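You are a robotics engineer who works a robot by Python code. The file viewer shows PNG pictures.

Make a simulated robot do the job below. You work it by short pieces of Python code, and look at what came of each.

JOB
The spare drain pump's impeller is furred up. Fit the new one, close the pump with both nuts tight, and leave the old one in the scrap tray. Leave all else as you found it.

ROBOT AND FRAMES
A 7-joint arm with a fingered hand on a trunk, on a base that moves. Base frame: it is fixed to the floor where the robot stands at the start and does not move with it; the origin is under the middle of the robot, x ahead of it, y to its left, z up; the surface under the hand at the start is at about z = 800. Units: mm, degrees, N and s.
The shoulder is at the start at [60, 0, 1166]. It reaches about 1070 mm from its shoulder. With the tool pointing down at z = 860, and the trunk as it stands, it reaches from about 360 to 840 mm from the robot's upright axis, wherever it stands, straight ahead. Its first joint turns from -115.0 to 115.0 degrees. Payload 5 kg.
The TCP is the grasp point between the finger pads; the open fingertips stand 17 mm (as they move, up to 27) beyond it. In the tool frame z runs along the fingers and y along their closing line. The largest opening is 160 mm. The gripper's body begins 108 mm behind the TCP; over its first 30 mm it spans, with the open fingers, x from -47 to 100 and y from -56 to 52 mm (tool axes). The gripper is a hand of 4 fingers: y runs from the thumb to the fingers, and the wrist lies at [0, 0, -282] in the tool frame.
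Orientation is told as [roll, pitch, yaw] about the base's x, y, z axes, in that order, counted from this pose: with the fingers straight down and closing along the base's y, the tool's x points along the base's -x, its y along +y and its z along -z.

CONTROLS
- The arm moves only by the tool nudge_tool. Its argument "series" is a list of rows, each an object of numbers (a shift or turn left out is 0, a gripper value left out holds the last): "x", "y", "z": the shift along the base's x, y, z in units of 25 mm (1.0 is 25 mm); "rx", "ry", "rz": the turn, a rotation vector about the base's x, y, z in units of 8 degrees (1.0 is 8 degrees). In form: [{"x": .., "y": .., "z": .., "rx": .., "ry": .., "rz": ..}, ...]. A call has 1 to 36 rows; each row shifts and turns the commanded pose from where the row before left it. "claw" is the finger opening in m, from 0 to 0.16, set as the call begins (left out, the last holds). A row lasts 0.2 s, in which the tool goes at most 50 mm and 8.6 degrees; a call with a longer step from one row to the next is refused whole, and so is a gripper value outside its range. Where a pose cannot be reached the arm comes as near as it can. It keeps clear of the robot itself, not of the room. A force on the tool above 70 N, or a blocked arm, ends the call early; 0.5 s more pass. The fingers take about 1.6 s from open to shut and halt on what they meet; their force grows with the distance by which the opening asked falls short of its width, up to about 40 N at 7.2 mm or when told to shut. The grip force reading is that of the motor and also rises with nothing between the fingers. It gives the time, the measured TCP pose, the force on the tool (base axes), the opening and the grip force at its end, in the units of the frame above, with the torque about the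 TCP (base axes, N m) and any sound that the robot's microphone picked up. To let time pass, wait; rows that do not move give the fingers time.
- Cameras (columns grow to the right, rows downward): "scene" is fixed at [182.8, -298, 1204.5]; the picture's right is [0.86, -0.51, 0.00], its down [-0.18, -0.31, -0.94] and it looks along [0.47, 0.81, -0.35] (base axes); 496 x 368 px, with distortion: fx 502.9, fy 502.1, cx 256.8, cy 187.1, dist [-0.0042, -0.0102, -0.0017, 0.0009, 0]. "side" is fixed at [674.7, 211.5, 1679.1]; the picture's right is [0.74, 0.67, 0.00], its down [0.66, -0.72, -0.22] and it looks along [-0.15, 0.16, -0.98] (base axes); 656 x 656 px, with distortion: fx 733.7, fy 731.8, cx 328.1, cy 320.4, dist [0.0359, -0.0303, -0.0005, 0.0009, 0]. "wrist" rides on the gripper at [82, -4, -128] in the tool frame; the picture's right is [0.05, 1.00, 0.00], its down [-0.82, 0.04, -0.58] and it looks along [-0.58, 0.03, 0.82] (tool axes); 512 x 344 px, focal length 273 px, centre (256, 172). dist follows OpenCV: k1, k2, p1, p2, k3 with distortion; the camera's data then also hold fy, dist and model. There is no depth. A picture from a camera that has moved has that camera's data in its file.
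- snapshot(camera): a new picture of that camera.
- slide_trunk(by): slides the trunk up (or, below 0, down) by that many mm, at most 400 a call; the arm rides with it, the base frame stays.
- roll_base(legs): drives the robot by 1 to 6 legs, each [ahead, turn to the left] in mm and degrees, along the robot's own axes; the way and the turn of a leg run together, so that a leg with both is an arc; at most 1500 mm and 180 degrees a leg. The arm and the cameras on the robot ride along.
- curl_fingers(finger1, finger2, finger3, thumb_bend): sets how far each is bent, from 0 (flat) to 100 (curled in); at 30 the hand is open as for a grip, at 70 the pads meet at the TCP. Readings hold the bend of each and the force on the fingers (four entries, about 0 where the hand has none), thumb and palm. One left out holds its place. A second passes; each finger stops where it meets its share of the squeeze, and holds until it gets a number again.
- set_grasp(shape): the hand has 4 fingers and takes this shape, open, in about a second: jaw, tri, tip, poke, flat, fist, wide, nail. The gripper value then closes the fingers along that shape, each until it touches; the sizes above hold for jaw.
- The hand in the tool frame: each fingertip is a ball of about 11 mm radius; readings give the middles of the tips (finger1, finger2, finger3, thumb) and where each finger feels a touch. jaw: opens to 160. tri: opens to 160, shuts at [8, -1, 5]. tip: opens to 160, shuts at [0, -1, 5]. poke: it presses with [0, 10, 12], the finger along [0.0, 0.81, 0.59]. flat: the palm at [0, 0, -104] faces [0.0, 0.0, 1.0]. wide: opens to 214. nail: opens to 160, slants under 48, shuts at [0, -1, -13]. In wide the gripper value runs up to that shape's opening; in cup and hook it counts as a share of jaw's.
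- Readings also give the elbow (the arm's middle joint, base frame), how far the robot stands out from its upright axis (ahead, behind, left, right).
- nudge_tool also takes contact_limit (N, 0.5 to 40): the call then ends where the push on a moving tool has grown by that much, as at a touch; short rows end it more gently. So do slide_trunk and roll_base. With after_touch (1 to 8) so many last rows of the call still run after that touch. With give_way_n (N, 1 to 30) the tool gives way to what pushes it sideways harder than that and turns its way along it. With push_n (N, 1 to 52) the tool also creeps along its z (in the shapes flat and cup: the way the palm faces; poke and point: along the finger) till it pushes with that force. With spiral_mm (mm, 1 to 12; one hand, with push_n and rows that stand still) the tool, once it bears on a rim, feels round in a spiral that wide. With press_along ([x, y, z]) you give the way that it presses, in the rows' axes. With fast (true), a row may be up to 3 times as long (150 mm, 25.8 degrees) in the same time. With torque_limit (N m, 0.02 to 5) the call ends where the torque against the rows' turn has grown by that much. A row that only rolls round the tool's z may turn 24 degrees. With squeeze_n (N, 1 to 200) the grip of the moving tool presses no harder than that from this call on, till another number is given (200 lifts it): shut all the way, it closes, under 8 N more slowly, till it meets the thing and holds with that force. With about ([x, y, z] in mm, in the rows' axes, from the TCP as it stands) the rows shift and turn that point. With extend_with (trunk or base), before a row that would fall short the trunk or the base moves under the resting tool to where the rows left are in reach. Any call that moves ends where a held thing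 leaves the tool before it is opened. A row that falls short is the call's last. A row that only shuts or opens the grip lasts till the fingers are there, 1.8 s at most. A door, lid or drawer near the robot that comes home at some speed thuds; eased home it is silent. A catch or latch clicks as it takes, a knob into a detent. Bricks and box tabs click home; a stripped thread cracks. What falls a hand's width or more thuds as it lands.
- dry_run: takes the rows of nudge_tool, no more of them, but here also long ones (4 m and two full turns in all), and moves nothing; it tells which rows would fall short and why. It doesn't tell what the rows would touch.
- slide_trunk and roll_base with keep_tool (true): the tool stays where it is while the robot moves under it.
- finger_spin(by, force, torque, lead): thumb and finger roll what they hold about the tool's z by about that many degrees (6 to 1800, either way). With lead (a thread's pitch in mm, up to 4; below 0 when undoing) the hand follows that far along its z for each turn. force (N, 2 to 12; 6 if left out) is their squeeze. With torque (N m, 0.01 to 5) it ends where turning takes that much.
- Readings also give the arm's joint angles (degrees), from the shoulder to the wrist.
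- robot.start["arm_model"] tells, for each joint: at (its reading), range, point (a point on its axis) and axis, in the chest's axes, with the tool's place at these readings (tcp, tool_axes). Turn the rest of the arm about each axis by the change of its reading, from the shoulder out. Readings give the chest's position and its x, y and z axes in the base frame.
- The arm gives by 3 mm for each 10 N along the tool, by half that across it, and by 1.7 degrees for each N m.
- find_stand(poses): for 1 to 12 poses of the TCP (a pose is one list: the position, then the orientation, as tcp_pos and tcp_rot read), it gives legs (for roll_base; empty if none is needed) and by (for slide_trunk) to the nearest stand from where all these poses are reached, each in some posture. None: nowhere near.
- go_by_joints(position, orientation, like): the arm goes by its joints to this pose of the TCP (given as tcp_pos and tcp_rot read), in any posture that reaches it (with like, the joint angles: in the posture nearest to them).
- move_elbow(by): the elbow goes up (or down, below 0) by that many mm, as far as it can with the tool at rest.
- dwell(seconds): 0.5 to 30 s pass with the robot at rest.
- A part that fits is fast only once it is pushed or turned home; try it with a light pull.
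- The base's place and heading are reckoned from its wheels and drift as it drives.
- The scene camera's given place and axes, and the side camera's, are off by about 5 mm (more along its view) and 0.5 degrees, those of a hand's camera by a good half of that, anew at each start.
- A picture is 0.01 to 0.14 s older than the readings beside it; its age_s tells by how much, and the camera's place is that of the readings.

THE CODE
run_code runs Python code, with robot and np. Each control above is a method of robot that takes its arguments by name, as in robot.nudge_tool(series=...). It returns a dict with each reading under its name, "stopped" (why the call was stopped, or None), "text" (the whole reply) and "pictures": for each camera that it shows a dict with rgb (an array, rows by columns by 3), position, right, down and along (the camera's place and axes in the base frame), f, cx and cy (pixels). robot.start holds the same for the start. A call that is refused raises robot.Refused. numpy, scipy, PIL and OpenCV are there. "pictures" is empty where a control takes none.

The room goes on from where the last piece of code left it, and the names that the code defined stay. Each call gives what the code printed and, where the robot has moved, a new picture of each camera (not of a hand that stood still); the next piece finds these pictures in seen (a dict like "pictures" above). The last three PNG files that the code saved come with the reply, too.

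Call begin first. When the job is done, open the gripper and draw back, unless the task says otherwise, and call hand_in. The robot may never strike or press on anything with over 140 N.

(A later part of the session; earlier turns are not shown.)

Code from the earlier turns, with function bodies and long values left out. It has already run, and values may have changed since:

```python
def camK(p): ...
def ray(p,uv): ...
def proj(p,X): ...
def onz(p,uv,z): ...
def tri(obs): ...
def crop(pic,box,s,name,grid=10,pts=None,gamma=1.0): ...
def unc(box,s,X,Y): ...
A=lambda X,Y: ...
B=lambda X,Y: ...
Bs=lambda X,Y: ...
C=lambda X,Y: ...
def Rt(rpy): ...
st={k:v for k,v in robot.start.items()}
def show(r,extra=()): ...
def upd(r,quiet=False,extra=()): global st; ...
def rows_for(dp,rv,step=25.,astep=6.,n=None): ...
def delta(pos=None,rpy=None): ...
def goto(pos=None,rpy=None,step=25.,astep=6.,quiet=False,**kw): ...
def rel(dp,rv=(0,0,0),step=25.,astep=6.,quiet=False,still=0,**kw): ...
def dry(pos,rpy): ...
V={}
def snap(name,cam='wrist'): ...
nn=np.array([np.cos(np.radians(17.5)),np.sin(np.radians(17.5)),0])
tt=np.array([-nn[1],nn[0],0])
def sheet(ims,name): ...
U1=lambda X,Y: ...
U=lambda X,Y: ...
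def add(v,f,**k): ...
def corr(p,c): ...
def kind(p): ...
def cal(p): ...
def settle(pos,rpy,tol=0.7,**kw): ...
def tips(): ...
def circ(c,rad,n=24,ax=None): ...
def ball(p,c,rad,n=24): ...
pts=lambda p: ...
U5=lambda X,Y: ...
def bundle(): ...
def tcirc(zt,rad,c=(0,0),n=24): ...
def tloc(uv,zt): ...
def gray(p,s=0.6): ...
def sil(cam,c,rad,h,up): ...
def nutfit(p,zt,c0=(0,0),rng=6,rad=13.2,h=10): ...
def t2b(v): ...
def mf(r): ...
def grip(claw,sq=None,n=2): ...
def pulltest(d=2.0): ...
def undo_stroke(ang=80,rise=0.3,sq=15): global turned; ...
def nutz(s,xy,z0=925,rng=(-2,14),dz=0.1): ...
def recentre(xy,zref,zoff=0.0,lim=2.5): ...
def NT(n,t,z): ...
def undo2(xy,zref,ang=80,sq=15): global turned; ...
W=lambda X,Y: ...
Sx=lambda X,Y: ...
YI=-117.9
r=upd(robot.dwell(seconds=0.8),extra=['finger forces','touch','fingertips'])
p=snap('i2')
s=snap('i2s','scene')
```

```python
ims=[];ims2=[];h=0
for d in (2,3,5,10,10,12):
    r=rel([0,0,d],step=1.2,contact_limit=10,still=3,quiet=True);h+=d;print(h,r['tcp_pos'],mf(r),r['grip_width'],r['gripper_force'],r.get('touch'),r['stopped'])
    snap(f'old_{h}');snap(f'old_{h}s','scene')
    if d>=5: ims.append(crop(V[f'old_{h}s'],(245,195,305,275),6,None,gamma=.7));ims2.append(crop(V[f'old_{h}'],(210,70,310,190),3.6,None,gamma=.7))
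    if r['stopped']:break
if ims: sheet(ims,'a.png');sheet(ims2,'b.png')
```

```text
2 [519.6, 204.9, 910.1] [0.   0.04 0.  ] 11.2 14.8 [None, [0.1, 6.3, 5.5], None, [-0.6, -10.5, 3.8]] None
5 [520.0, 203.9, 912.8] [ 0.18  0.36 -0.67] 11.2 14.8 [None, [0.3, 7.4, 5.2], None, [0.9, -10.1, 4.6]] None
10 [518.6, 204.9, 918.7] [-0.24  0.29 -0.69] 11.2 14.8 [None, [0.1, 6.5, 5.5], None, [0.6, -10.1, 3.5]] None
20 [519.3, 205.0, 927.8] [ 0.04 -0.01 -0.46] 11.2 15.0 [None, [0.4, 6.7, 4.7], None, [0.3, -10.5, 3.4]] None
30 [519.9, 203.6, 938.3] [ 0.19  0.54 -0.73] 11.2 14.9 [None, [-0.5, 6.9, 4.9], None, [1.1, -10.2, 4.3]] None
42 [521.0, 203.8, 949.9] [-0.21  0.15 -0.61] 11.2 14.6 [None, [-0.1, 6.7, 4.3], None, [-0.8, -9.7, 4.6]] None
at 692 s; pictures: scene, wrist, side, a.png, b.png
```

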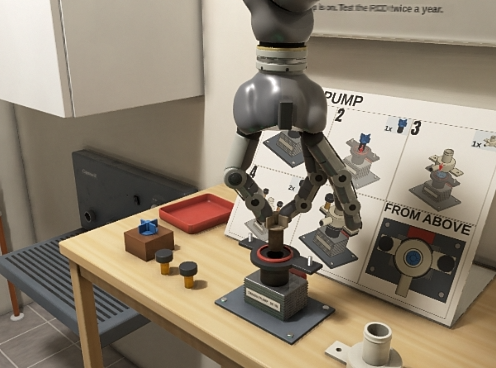

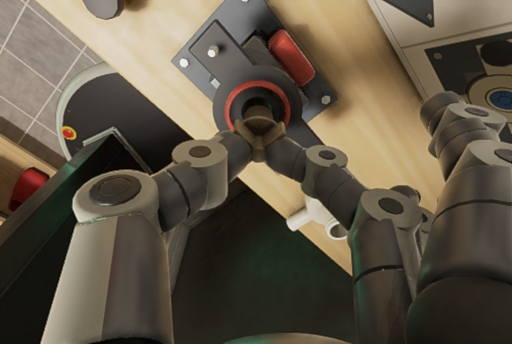

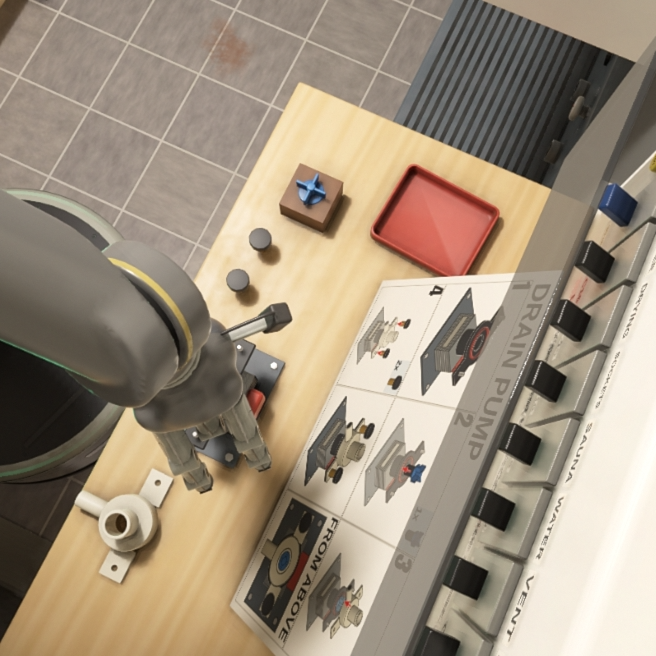

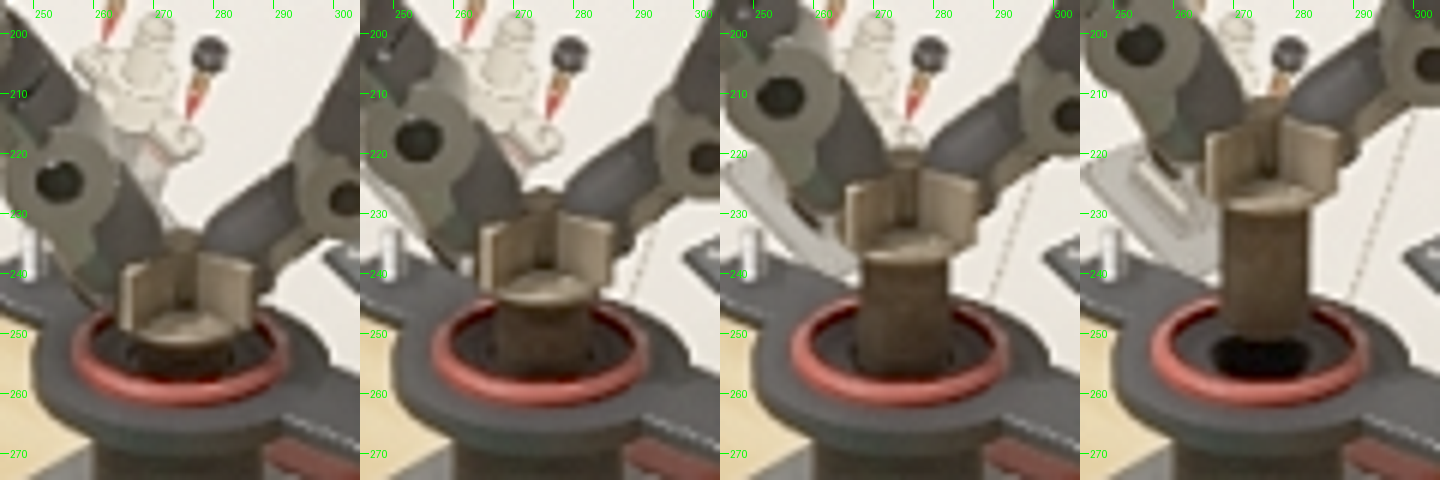

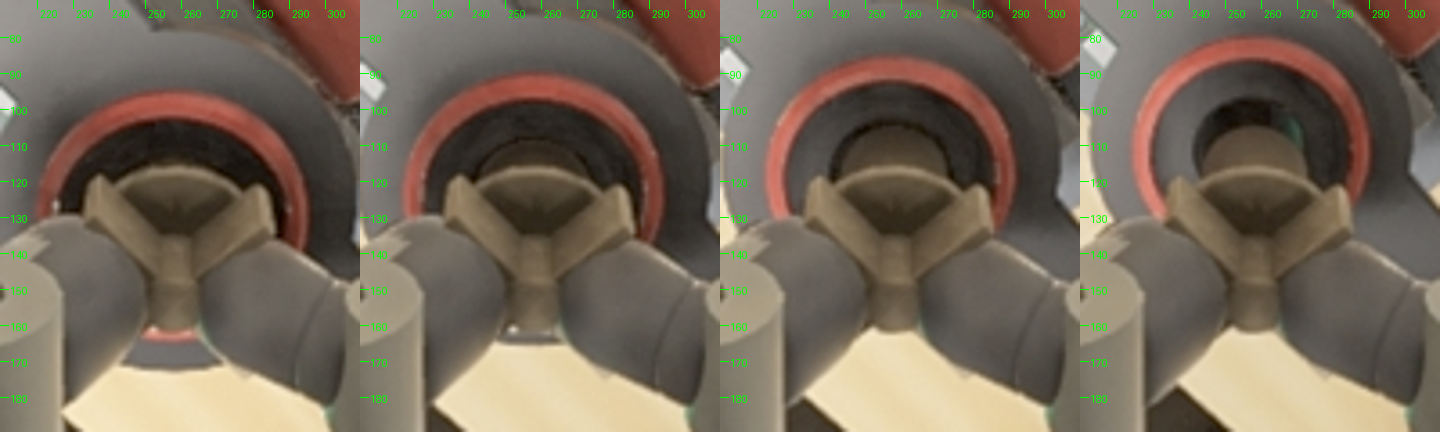

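```python
SD=cal(V['sd']);SC=cal(V['sc'])
for uv in [C(568,58),C(408,335),C(915,245)]:
    q=onz(SD,uv,820);print(q,q@nn,q@tt)
for uv in [(383,280),(232,608)]:
    q=onz(SD,uv,801);print('board',q,q@nn,q@tt)
q,e=tri([(SC,(278,82)),(SD,(562,270))]);print('board top',q,q@nn,q@tt,e)
# cabinet: side face corner rays
for uv in [(70,116),(203,97),(0,98)]:
    c,v=ray(SC,uv);print(uv,[ (round(float((c+v*s)@nn)),round(float((c+v*s)@tt)),round(float((c+v*s)[2]))) for s in (900,1100,1300,1500)])
r=rel([0,0,40],step=8)
r=goto(NT(590,330,990),[0,0,-20],step=12,astep=6)
show(r,['joint angles','elbow','stands out'])
```

```text
[494.76 577.01 820.  ] 645.3687373037329 401.53109388838993
[518.74 474.27 820.  ] 637.3458280280703 296.3361335519728
[615.44 602.25 820.  ] 768.0551512709335 389.30759559928373
board [566.53 443.83 801.  ] 673.7705325495009 252.92676884251267
board [695.2   40.72 801.  ] 675.2655670462132 -170.21711446873468
board top [ 710.07  488.08 1062.16] 823.9699344561291 251.96637612288873 [0.69, 0.69]
(70, 116) [(503, 437, 1023), (596, 610, 982), (688, 783, 940), (780, 955, 899)]
(203, 97) [(688, 311, 1045), (821, 456, 1009), (955, 600, 973), (1088, 745, 937)]
(0, 98) [(415, 486, 1059), (488, 669, 1025), (561, 852, 992), (634, 1036, 959)]
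clock:693.1 | stopped:None | tcp_pos:[520.3, 204.3, 989.2] | tcp_rot:[-0.5, 0.6, -117.8] | contact_force:[0.4, -1.6, -1.0] | wrist_torque:[0.0, 0.0, 0.02] | grip_width:11.2 | gripper_force:14.9
clock:698.5 | stopped:None | tcp_pos:[461.5, 492.2, 989.0] | tcp_rot:[-0.3, -0.1, -20.4] | contact_force:[-0.2, 0.9, -1.3] | wrist_torque:[-0.05, 0.05, 0.01] | grip_width:10.3 | gripper_force:15.3
clock:698.5 | stopped:None | tcp_pos:[461.5, 492.2, 989.0] | tcp_rot:[-0.3, -0.1, -20.4] | contact_force:[-0.2, 0.9, -1.3] | wrist_torque:[-0.05, 0.05, 0.01] | grip_width:10.3 | gripper_force:15.3 | joint angles:[-37.9, 41.2, 19.7, 81.0, -34.7, 71.3, -29.0] | elbow:[274.6, 183.4, 1434.0] | stands out:[538.0, 302.0, 605.0, 345.0]
at 699 s; pictures: scene, wrist, side
```

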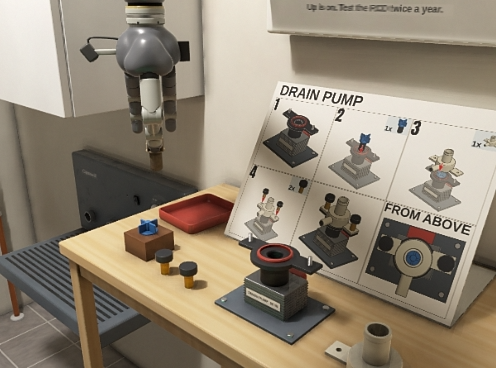

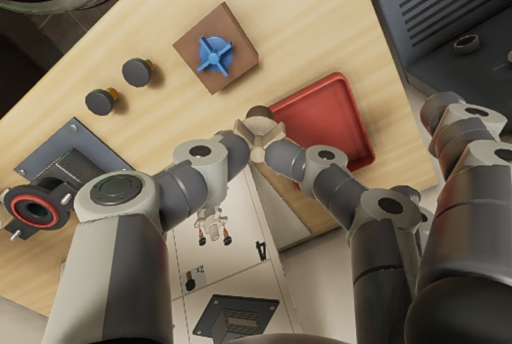

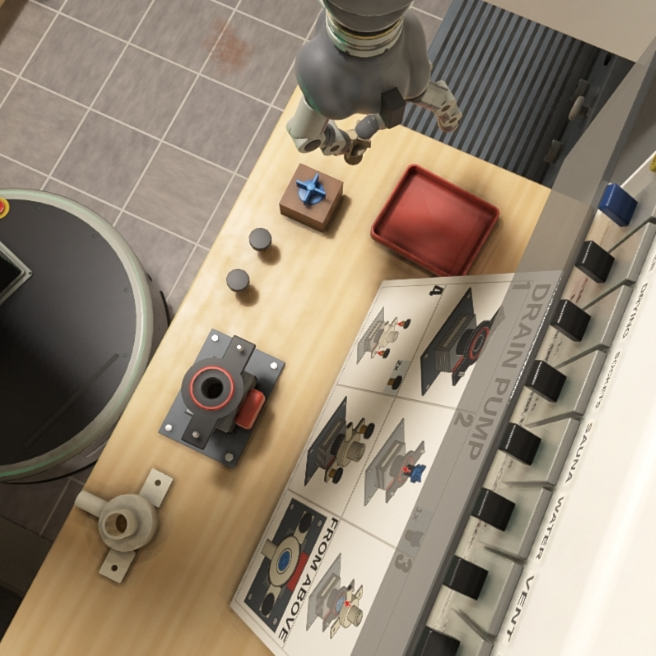

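```python
c,v1=ray(SD,(515,0));_,v2=ray(SD,(640,65));N=np.cross(v1,v2)
for uv in [(70,116),(140,106),(203,97)]:
    o,v=ray(SC,uv);q=o+v*((c-o)@N)/(v@N);print('cab',q@nn,q@tt,q[2])
crop(V['sd'],(480,0,656,330),3,'a.png',grid=20);crop(V['sc'],(180,0,496,110),4,'b.png',grid=20)
for uv in [(268,29),(496,45),(268,0)]:
    o,v=ray(SC,uv);print(uv,[(n_,round(float((o+v*(n_-o@nn)/(v@nn))@tt)),round(float((o+v*(n_-o@nn)/(v@nn))[2]))) for n_ in (700,730,760,790,825)])
for uv in [(617,205),(560,180),(440,470),(645,170)]:
    print(uv,[(z,round(float(onz(SD,uv,z)@nn)),round(float(onz(SD,uv,z)@tt))) for z in (1100,1200,1300,1400)])
```

```text
cab 562.9074687126374 548.9165110142001 996.1304451757552
cab 712.4391798559805 531.8568522728256 995.5282134289675
cab 874.6005949745447 513.3575352908277 994.8735359070043
(268, 29) [(700, 175, 1164), (730, 200, 1162), (760, 225, 1160), (790, 250, 1158), (825, 280, 1155)]
(496, 45) [(700, -157, 1160), (730, -148, 1158), (760, -139, 1156), (790, -131, 1153), (825, -120, 1151)]
(268, 0) [(700, 175, 1205), (730, 201, 1205), (760, 226, 1205), (790, 251, 1205), (825, 281, 1205)]
(617, 205) [(1100, 839, 308), (1200, 817, 255), (1300, 796, 201), (1400, 775, 148)]
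(560, 180) [(1100, 788, 309), (1200, 775, 256), (1300, 763, 202), (1400, 750, 149)]
(440, 470) [(1100, 790, 45), (1200, 777, 36), (1300, 764, 28), (1400, 751, 20)]
(645, 170) [(1100, 849, 348), (1200, 826, 287), (1300, 803, 227), (1400, 780, 167)]
at 699 s; pictures: a.png, b.png
```

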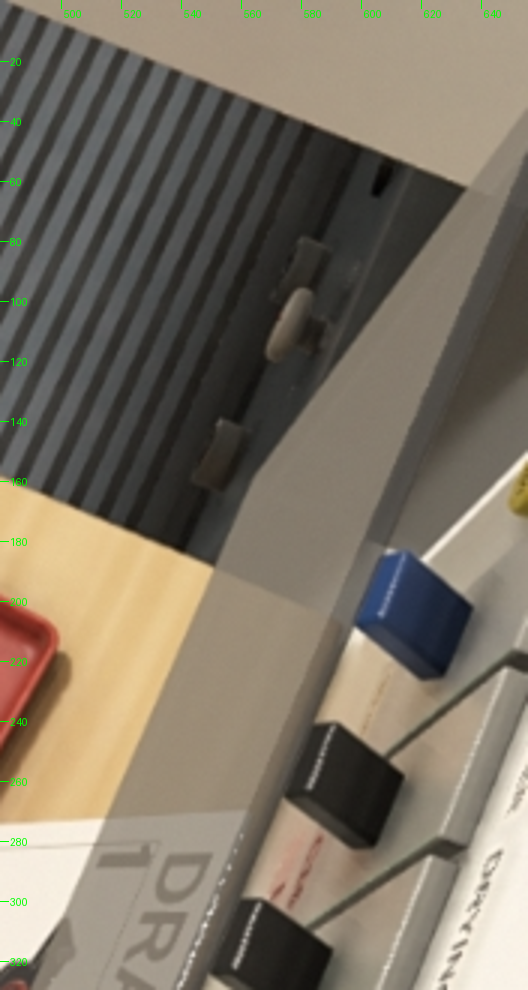

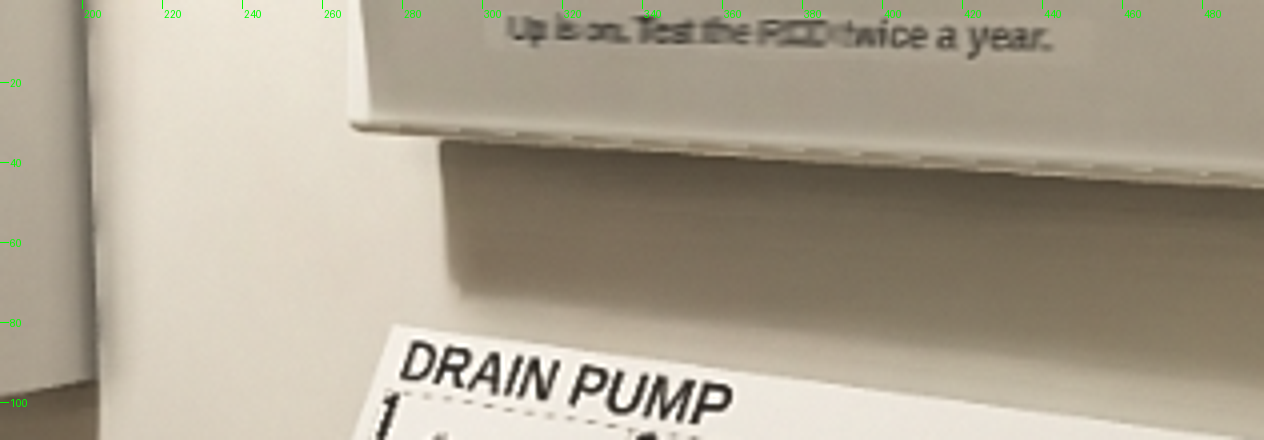

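```python
r=goto(NT(620,345,940),[0,0,12],step=10,astep=5)
r=goto(NT(690,346,910),[0,0,12],step=6,contact_limit=5)
r=rel([0,0,-40],step=5,contact_limit=3)
if not r['stopped']:
    r=rel([0,0,0],still=2)
    r=rel([0,0,-22],step=0.7,contact_limit=2)
r=upd(robot.dwell(seconds=0.6));print(mf(r),r.get('touch'))
s=snap('t','scene');crop(s,(140,130,260,250),7,'a.png')
```

```text
clock:700.3 | stopped:None | tcp_pos:[489.2, 514.6, 940.4] | tcp_rot:[0.1, 0.1, 12.5] | contact_force:[0.0, 0.8, -1.1] | wrist_torque:[-0.04, 0.03, 0.02] | grip_width:10.3 | gripper_force:14.9
clock:703.7 | stopped:None | tcp_pos:[552.7, 537.7, 911.8] | tcp_rot:[0.1, 0.1, 11.8] | contact_force:[0.3, 1.5, -0.7] | wrist_torque:[0.01, 0.01, 0.0] | grip_width:10.3 | gripper_force:15.2
clock:705.7 | stopped:None | tcp_pos:[553.2, 538.2, 869.9] | tcp_rot:[0.1, 0.1, 11.8] | contact_force:[-0.5, 0.0, -0.5] | wrist_torque:[0.01, 0.0, 0.03] | grip_width:10.2 | gripper_force:15.2
clock:706.4 | stopped:None | tcp_pos:[553.1, 538.0, 870.1] | tcp_rot:[0.1, 0.1, 11.8] | contact_force:[-0.1, -0.1, -0.7] | wrist_torque:[-0.03, 0.0, 0.0] | grip_width:10.2 | gripper_force:14.9
clock:710.4 | stopped:stopped in row 17: the force on the tool changed by as much as was asked; the commanded pose now lies on the row's line, as far along as the tool got | tcp_pos:[554.6, 537.2, 861.0] | tcp_rot:[0.1, 0.1, 11.8] | contact_force:[-0.5, -0.5, 0.6] | wrist_torque:[-0.02, -0.01, 0.0] | grip_width:10.4 | gripper_force:14.9
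clock:711.0 | stopped:None | tcp_pos:[554.6, 537.2, 861.0] | tcp_rot:[0.1, 0.1, 11.8] | contact_force:[0.0, -0.2, 0.6] | wrist_torque:[-0.02, -0.01, 0.01] | grip_width:10.4 | gripper_force:14.8
[-0.32 -0.26  0.35] [None, [-0.9, 7.1, 5.6], None, [0.4, -10.1, 5.4]]
at 711 s; pictures: scene, wrist, side, a.png
```

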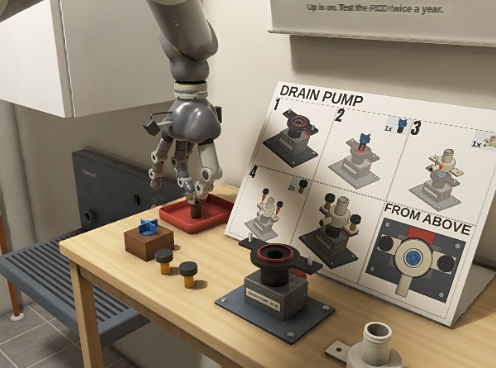

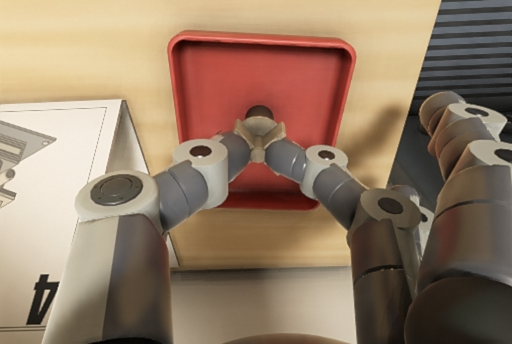

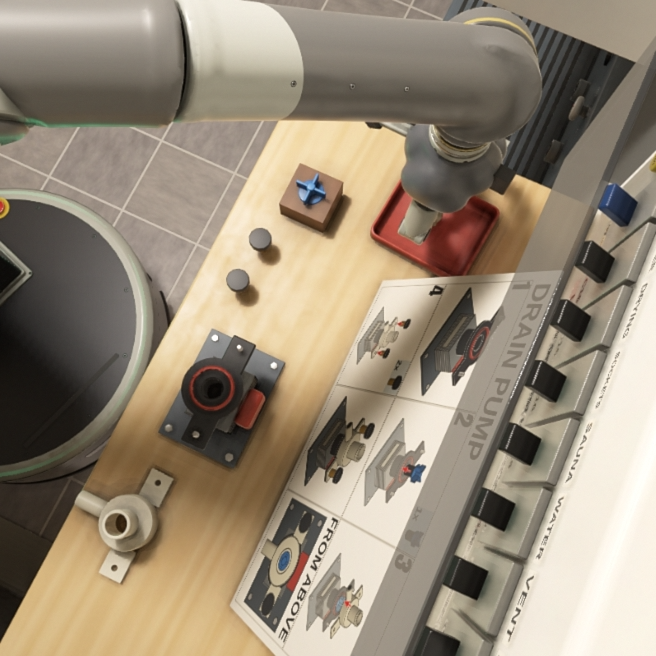

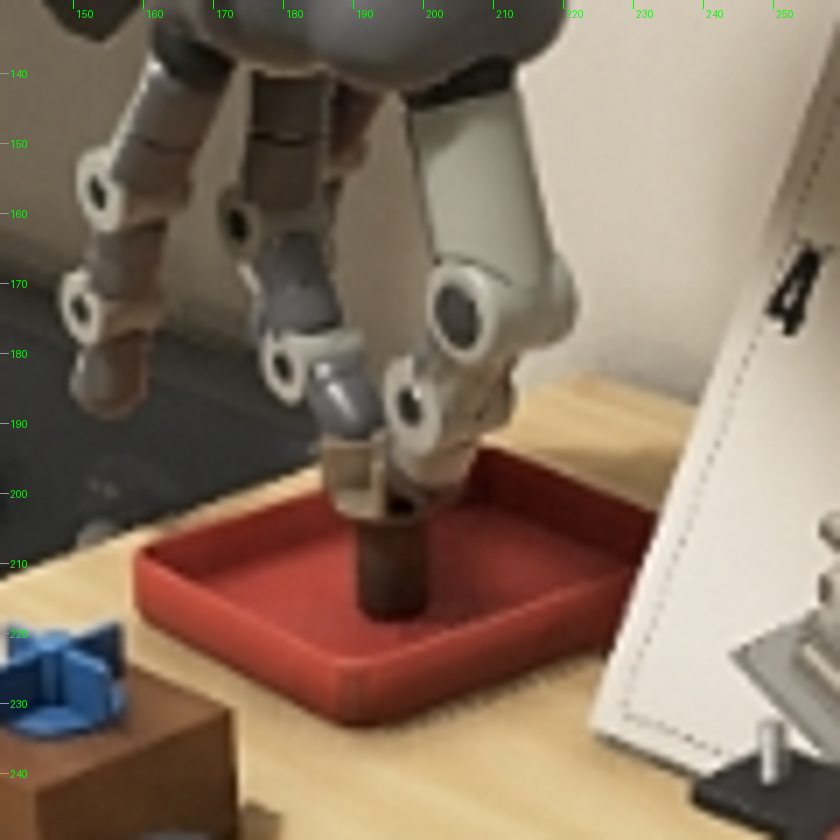

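```python
grip(0.02,n=3);grip(0.04,n=3)
r=rel([0,0,50],step=6)
r=goto(NT(580,325,940),[0,0,-20],step=14,astep=6)
r=goto([431.5,459,940],[0,0,YI],step=14,astep=8,claw=0.05)
r=goto([431.5,459,885],[0,0,YI],step=8);r=rel([0,0,0],still=2)
p=snap('n0');s=snap('n0s','scene');zt=st['tcp_pos'][2]-854.6
crop(p,(200,70,320,190),7,'a.png',pts=tcirc(zt,5));crop(s,(115,185,235,270),8,'b.png',gamma=.7)
```

```text
clock:716.2 | stopped:None | tcp_pos:[554.2, 537.5, 910.2] | tcp_rot:[0.1, 0.1, 11.8] | contact_force:[-0.5, -0.5, 0.3] | wrist_torque:[0.01, 0.02, -0.02] | grip_width:40.0 | gripper_force:0.0
clock:718.4 | stopped:None | tcp_pos:[453.2, 484.4, 940.2] | tcp_rot:[0.1, 0.0, -20.0] | contact_force:[0.8, -0.2, 0.4] | wrist_torque:[-0.01, 0.02, 0.0] | grip_width:40.1 | gripper_force:0.1
clock:721.5 | stopped:None | tcp_pos:[432.4, 458.8, 940.9] | tcp_rot:[0.0, -0.1, -118.1] | contact_force:[0.4, 0.2, 0.3] | wrist_torque:[0.03, 0.02, 0.03] | grip_width:50.2 | gripper_force:0.0
clock:723.4 | stopped:None | tcp_pos:[431.1, 459.5, 884.2] | tcp_rot:[0.0, -0.2, -118.0] | contact_force:[-0.3, 0.8, -1.3] | wrist_torque:[-0.02, -0.02, -0.01] | grip_width:50.2 | gripper_force:0.1
clock:724.1 | stopped:None | tcp_pos:[430.8, 459.9, 884.5] | tcp_rot:[0.0, -0.1, -118.0] | contact_force:[-0.2, 0.3, 0.6] | wrist_torque:[-0.01, -0.01, -0.02] | grip_width:50.2 | gripper_force:0.2
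at 724 s; pictures: scene, wrist, side, a.png, b.png
```

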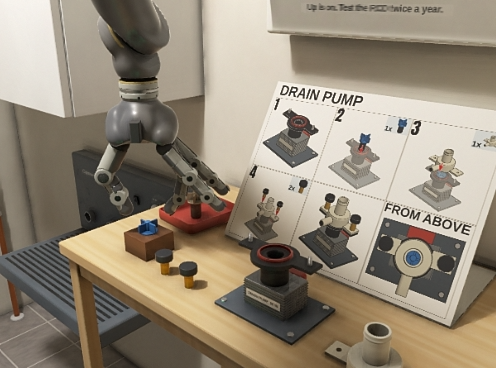

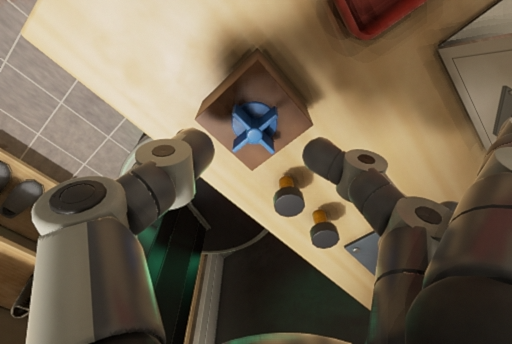

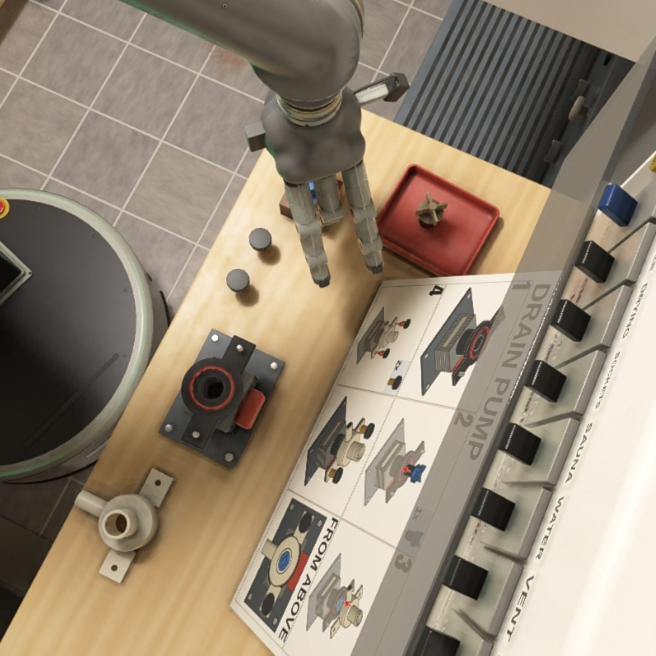

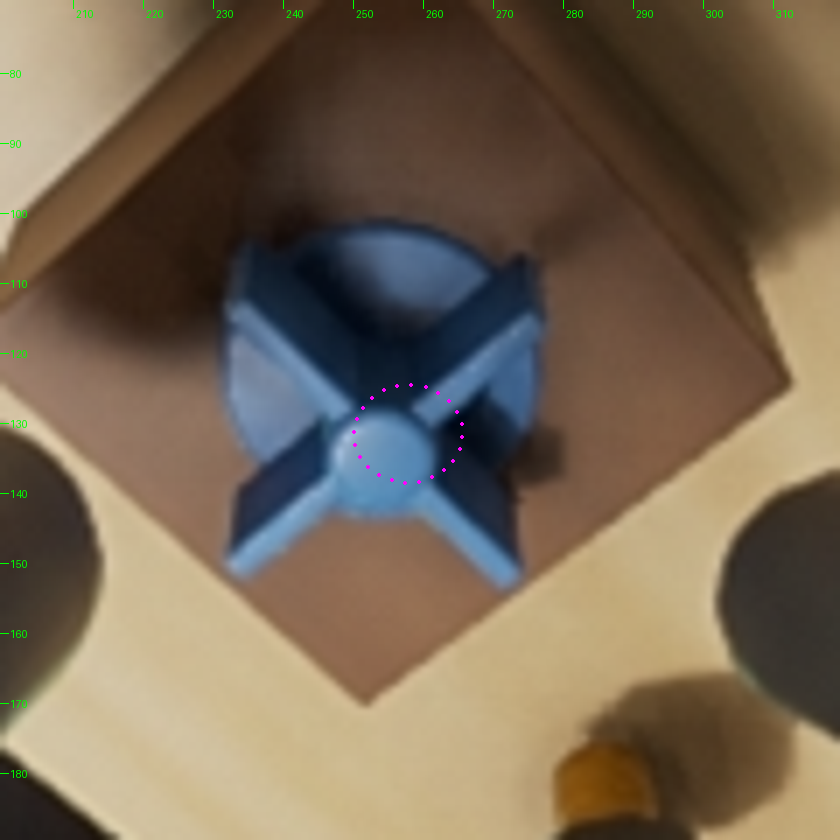

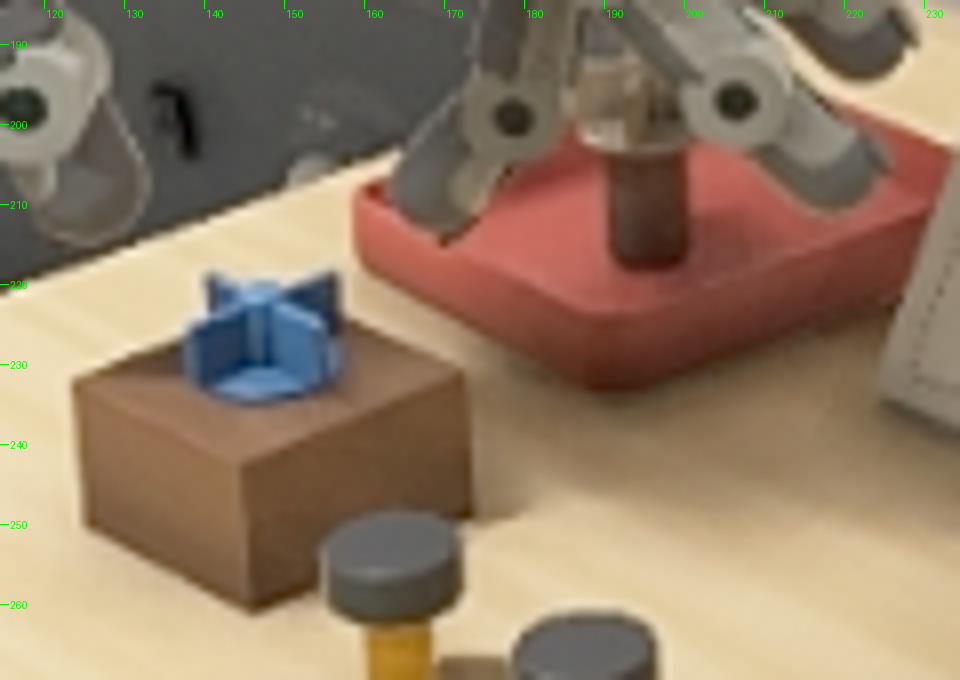

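```python
W2=lambda X,Y:unc((200,70),7,X,Y);S2=lambda X,Y:unc((115,185),8,X,Y)
pc,scn=cal(V['n0']),cal(V['n0s'])
for n,a,b in [('hub',(382,464),(260,290)),('v1',(234,312),(208,274)),('v2',(537,322),(337,274)),('v3',(233,570),(190,325)),('v4',(512,583),(325,325))]:
    print(n,*tri([(pc,W2(*a)),(scn,S2(*b))]),tloc(W2(*a),st['tcp_pos'][2]-855))
hubz=tri([(pc,W2(382,464)),(scn,S2(260,290))])[0][2]
e=tloc(W2(382,464),st['tcp_pos'][2]-hubz);print(e)
r=rel(t2b([e[0],e[1],0]),claw=0.03,still=2)
r=rel([0,0,hubz+9-st['tcp_pos'][2]],step=3,contact_limit=3);r=upd(robot.dwell(seconds=0.5))
p=snap('n1');s=snap('n1s','scene');zt=st['tcp_pos'][2]-hubz
sheet([crop(q,(200,90,320,200),6,None,pts=tcirc(zt,5),gamma=.7) for q in (V['i1'],p)],'a.png');crop(s,(115,185,235,270),8,'b.png',gamma=.7)
```

```text
hub [428.92 456.75 856.57] [0.6, 0.6] [-2.96 -2.28 29.5 ]
v1 [423.34 475.05 854.5 ] [1.01, 1.01] [ 11.38 -16.06  29.5 ]
v2 [447.44 462.35 853.77] [1.0, 1.0] [11.81 10.76 29.5 ]
v3 [411.1  451.45 854.87] [1.25, 1.25] [-15.1  -16.06  29.5 ]
v4 [435.2  438.13 854.32] [1.47, 1.47] [-15.2   10.91  29.5 ]
[-2.14 -2.32 27.93]
clock:725.2 | stopped:None | tcp_pos:[429.3, 457.3, 884.3] | tcp_rot:[0.0, -0.1, -118.0] | contact_force:[0.2, 0.2, -0.2] | wrist_torque:[-0.03, 0.03, -0.02] | grip_width:32.1 | gripper_force:0.1
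clock:726.9 | stopped:None | tcp_pos:[427.5, 457.8, 865.5] | tcp_rot:[0.0, -0.1, -118.0] | contact_force:[0.1, -0.8, 0.5] | wrist_torque:[-0.02, 0.02, 0.02] | grip_width:29.8 | gripper_force:0.1
clock:727.4 | stopped:None | tcp_pos:[427.5, 457.8, 865.8] | tcp_rot:[0.0, -0.1, -118.0] | contact_force:[0.2, 0.9, 0.6] | wrist_torque:[0.03, -0.01, 0.03] | grip_width:29.8 | gripper_force:0.0
at 727 s; pictures: scene, wrist, side, a.png, b.png
```

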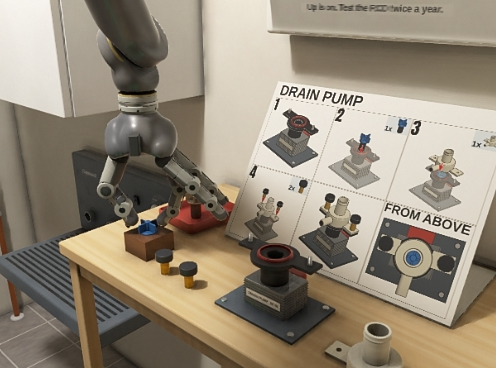

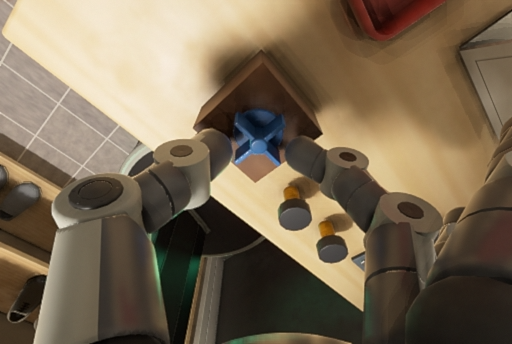

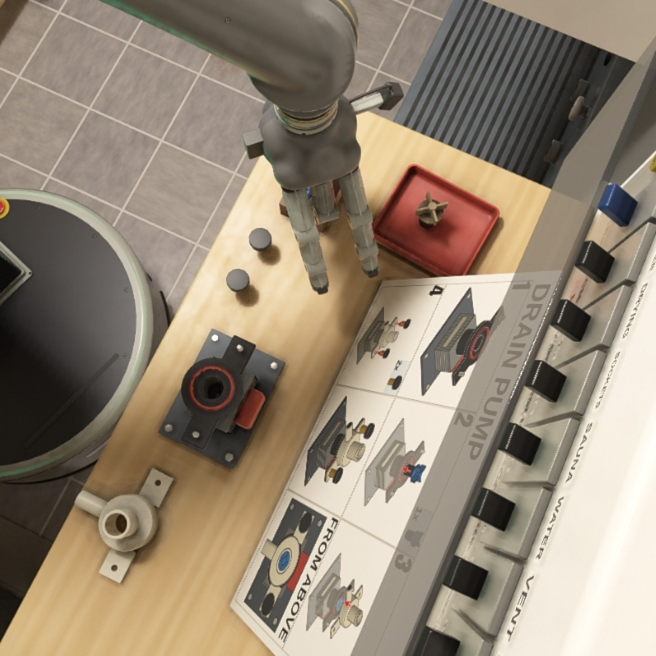

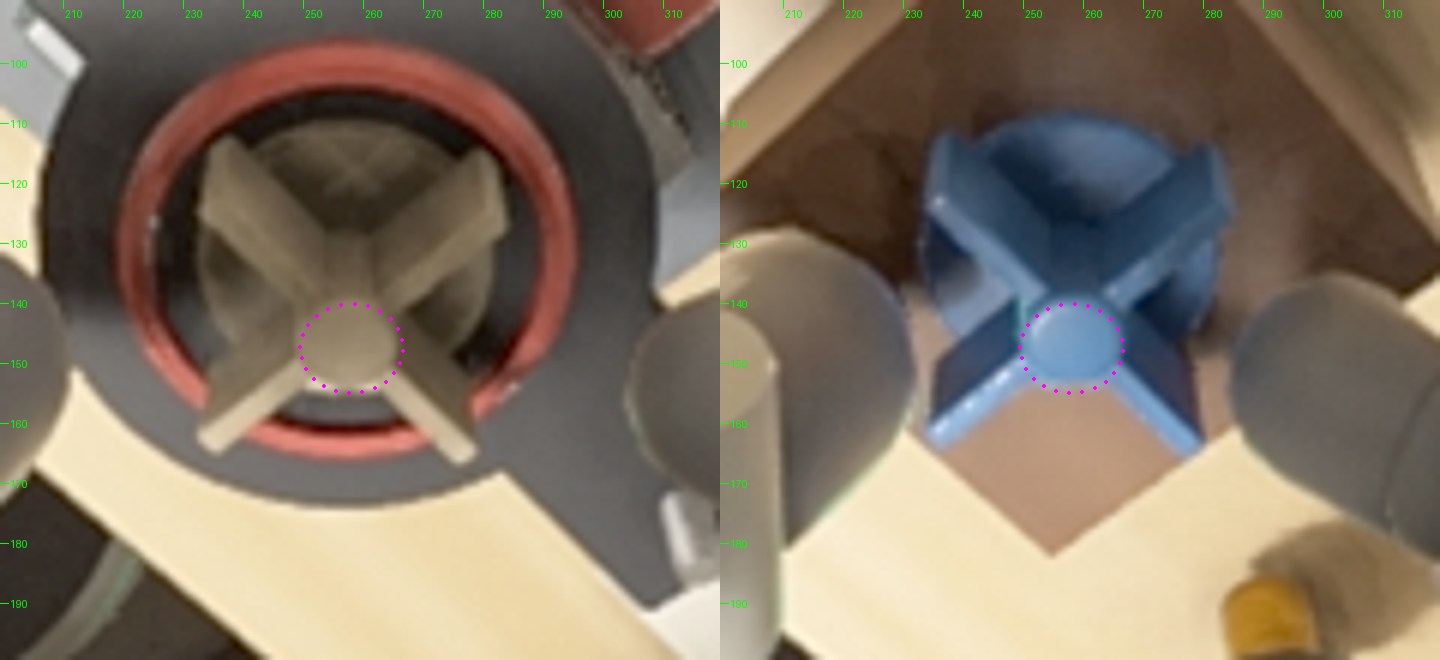

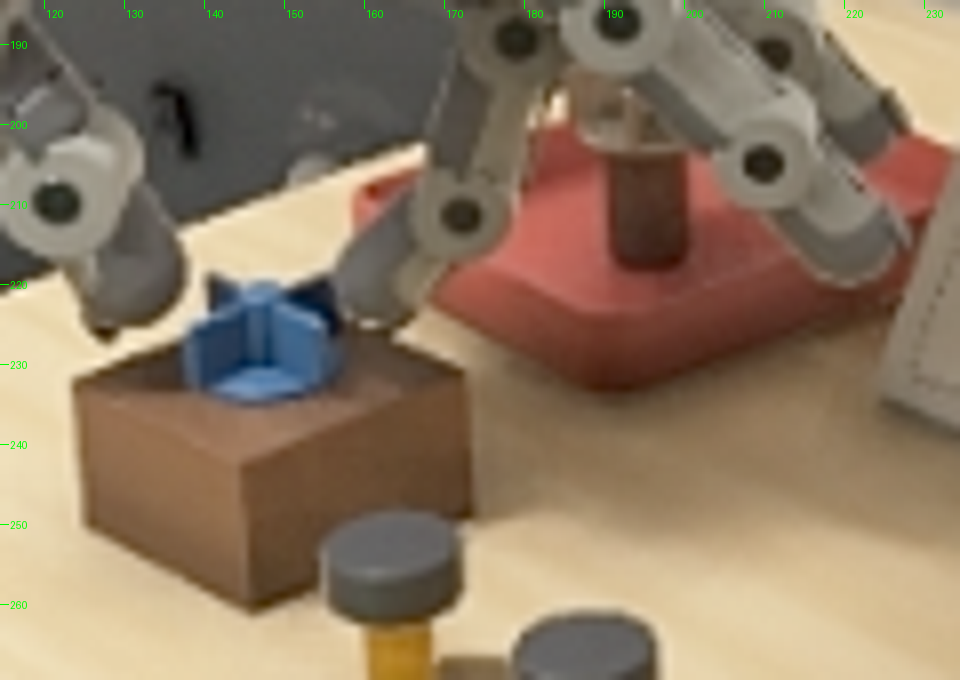

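```python
r=rel([0,0,0],claw=0.02,still=3,quiet=True)
r=rel([0,0,-7.8],step=0.8,contact_limit=2);print(r.get('touch'))
if r['stopped']: r=rel([0,0,0.8],still=2)
r=grip(0.0,15,4);r=upd(robot.dwell(seconds=0.8),extra=['finger forces','touch']);print(mf(r))
p=snap('n2');s=snap('n2s','scene')
sheet([crop(q,(200,90,320,200),6,None,gamma=.7) for q in (V['i2'],p)],'a.png')
if r['gripper_force']>12:
    h=0
    for d in (3,7,15,20):
        r=rel([0,0,d],step=1.5,contact_limit=5,still=3,quiet=True);h+=d;print(h,r['tcp_pos'],mf(r),r['grip_width'],r['gripper_force'],r['stopped'])
        if r['stopped']:break
    p=snap('n3');s=snap('n3s','scene')
    sheet([crop(q,(200,90,320,200),6,None,gamma=.7) for q in (V['old_42'],p)],'b.png');crop(s,(115,175,235,270),8,'c.png',gamma=.7)
```

```text
clock:731.6 | stopped:None | tcp_pos:[428.1, 457.2, 856.1] | tcp_rot:[0.0, -0.2, -118.0] | contact_force:[-0.2, 0.2, 0.2] | wrist_torque:[0.01, 0.03, 0.02] | grip_width:20.3 | gripper_force:0.1
None
clock:733.9 | stopped:None | tcp_pos:[428.1, 457.4, 855.9] | tcp_rot:[0.0, -0.1, -118.0] | contact_force:[-0.6, -0.1, -0.3] | wrist_torque:[0.0, 0.02, -0.03] | grip_width:10.8 | gripper_force:6.3 | finger forces:[0.1, 5.8, 0.1, 0.1, 6.0, 0.1] | touch:[None, [0.5, 9.7, 6.2], None, [0.0, -8.5, 3.2]]
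[0.1  0.26 0.01]
at 734 s; pictures: scene, wrist, side, a.png
```

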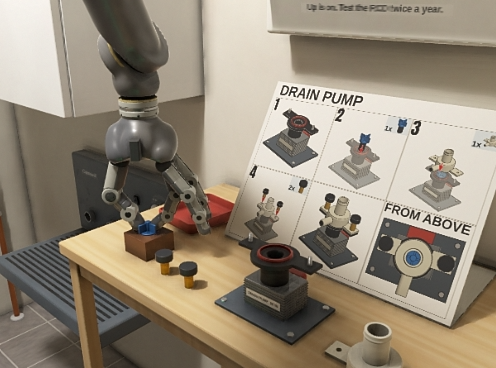

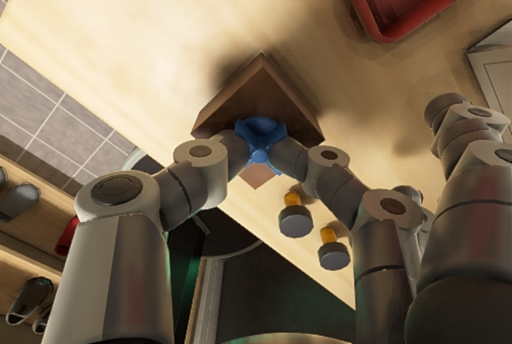

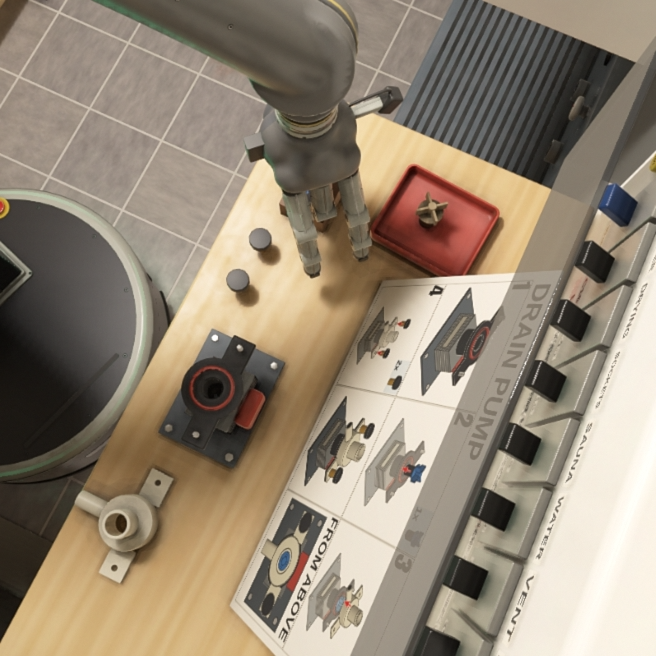

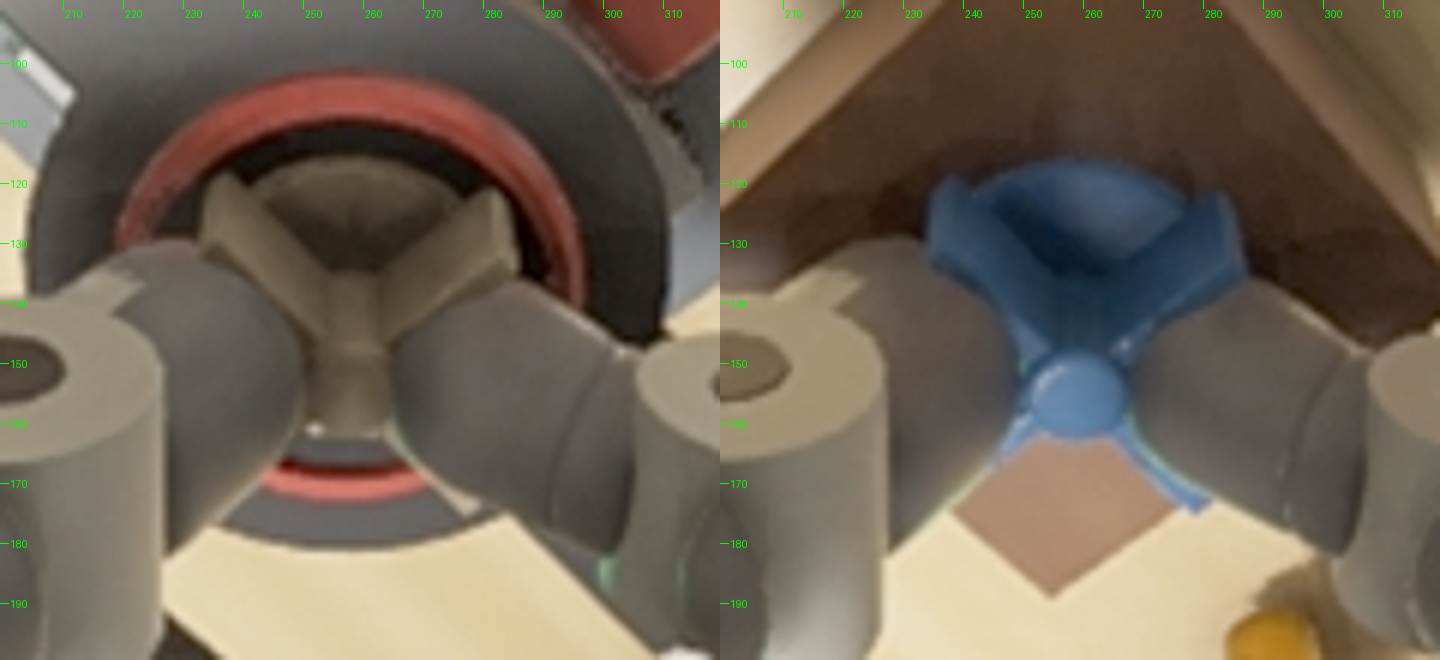

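```python
r=grip(0.016,n=3);r=rel(t2b([0,0.4,0]),still=2,quiet=True)
r=grip(0.0,15,4);r=upd(robot.dwell(seconds=0.8),extra=['finger forces','touch']);print(mf(r))
p=snap('n2')
sheet([crop(q,(200,90,320,200),6,None,gamma=.7) for q in (V['i2'],p)],'a.png')
h=0
for d in (3,7,15,20):
    r=rel([0,0,d],step=1.5,contact_limit=5,still=3,quiet=True);h+=d;print(h,r['tcp_pos'],mf(r),r['grip_width'],r['gripper_force'],r['stopped'])
    if r['stopped']:break
p=snap('n3');s=snap('n3s','scene')
sheet([crop(q,(200,90,320,200),6,None,gamma=.7) for q in (V['old_42'],p)],'b.png');crop(s,(115,175,235,270),8,'c.png',gamma=.7)
```

```text
clock:737.8 | stopped:None | tcp_pos:[429.8, 456.9, 856.9] | tcp_rot:[0.0, -0.1, -118.0] | contact_force:[-0.1, 0.2, -0.2] | wrist_torque:[0.04, -0.01, 0.0] | grip_width:10.3 | gripper_force:15.6 | finger forces:[0.0, 12.1, 0.0, 0.0, 12.5, 0.0] | touch:[None, [0.2, 8.3, 5.1], None, [0.3, -9.2, 4.1]]
[0.05 0.51 0.22]
3 [429.6, 458.1, 860.2] [ 0.19  0.03 -0.53] 10.2 15.0 None
10 [429.8, 458.5, 866.9] [-0.05  0.02 -0.52] 10.2 15.4 None
25 [428.8, 458.8, 882.8] [ 0.31 -0.36 -0.38] 10.2 15.3 None
45 [429.8, 457.5, 902.4] [-0.21  0.04 -0.71] 10.2 15.5 None
at 747 s; pictures: scene, wrist, side, a.png, b.png, c.png
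```

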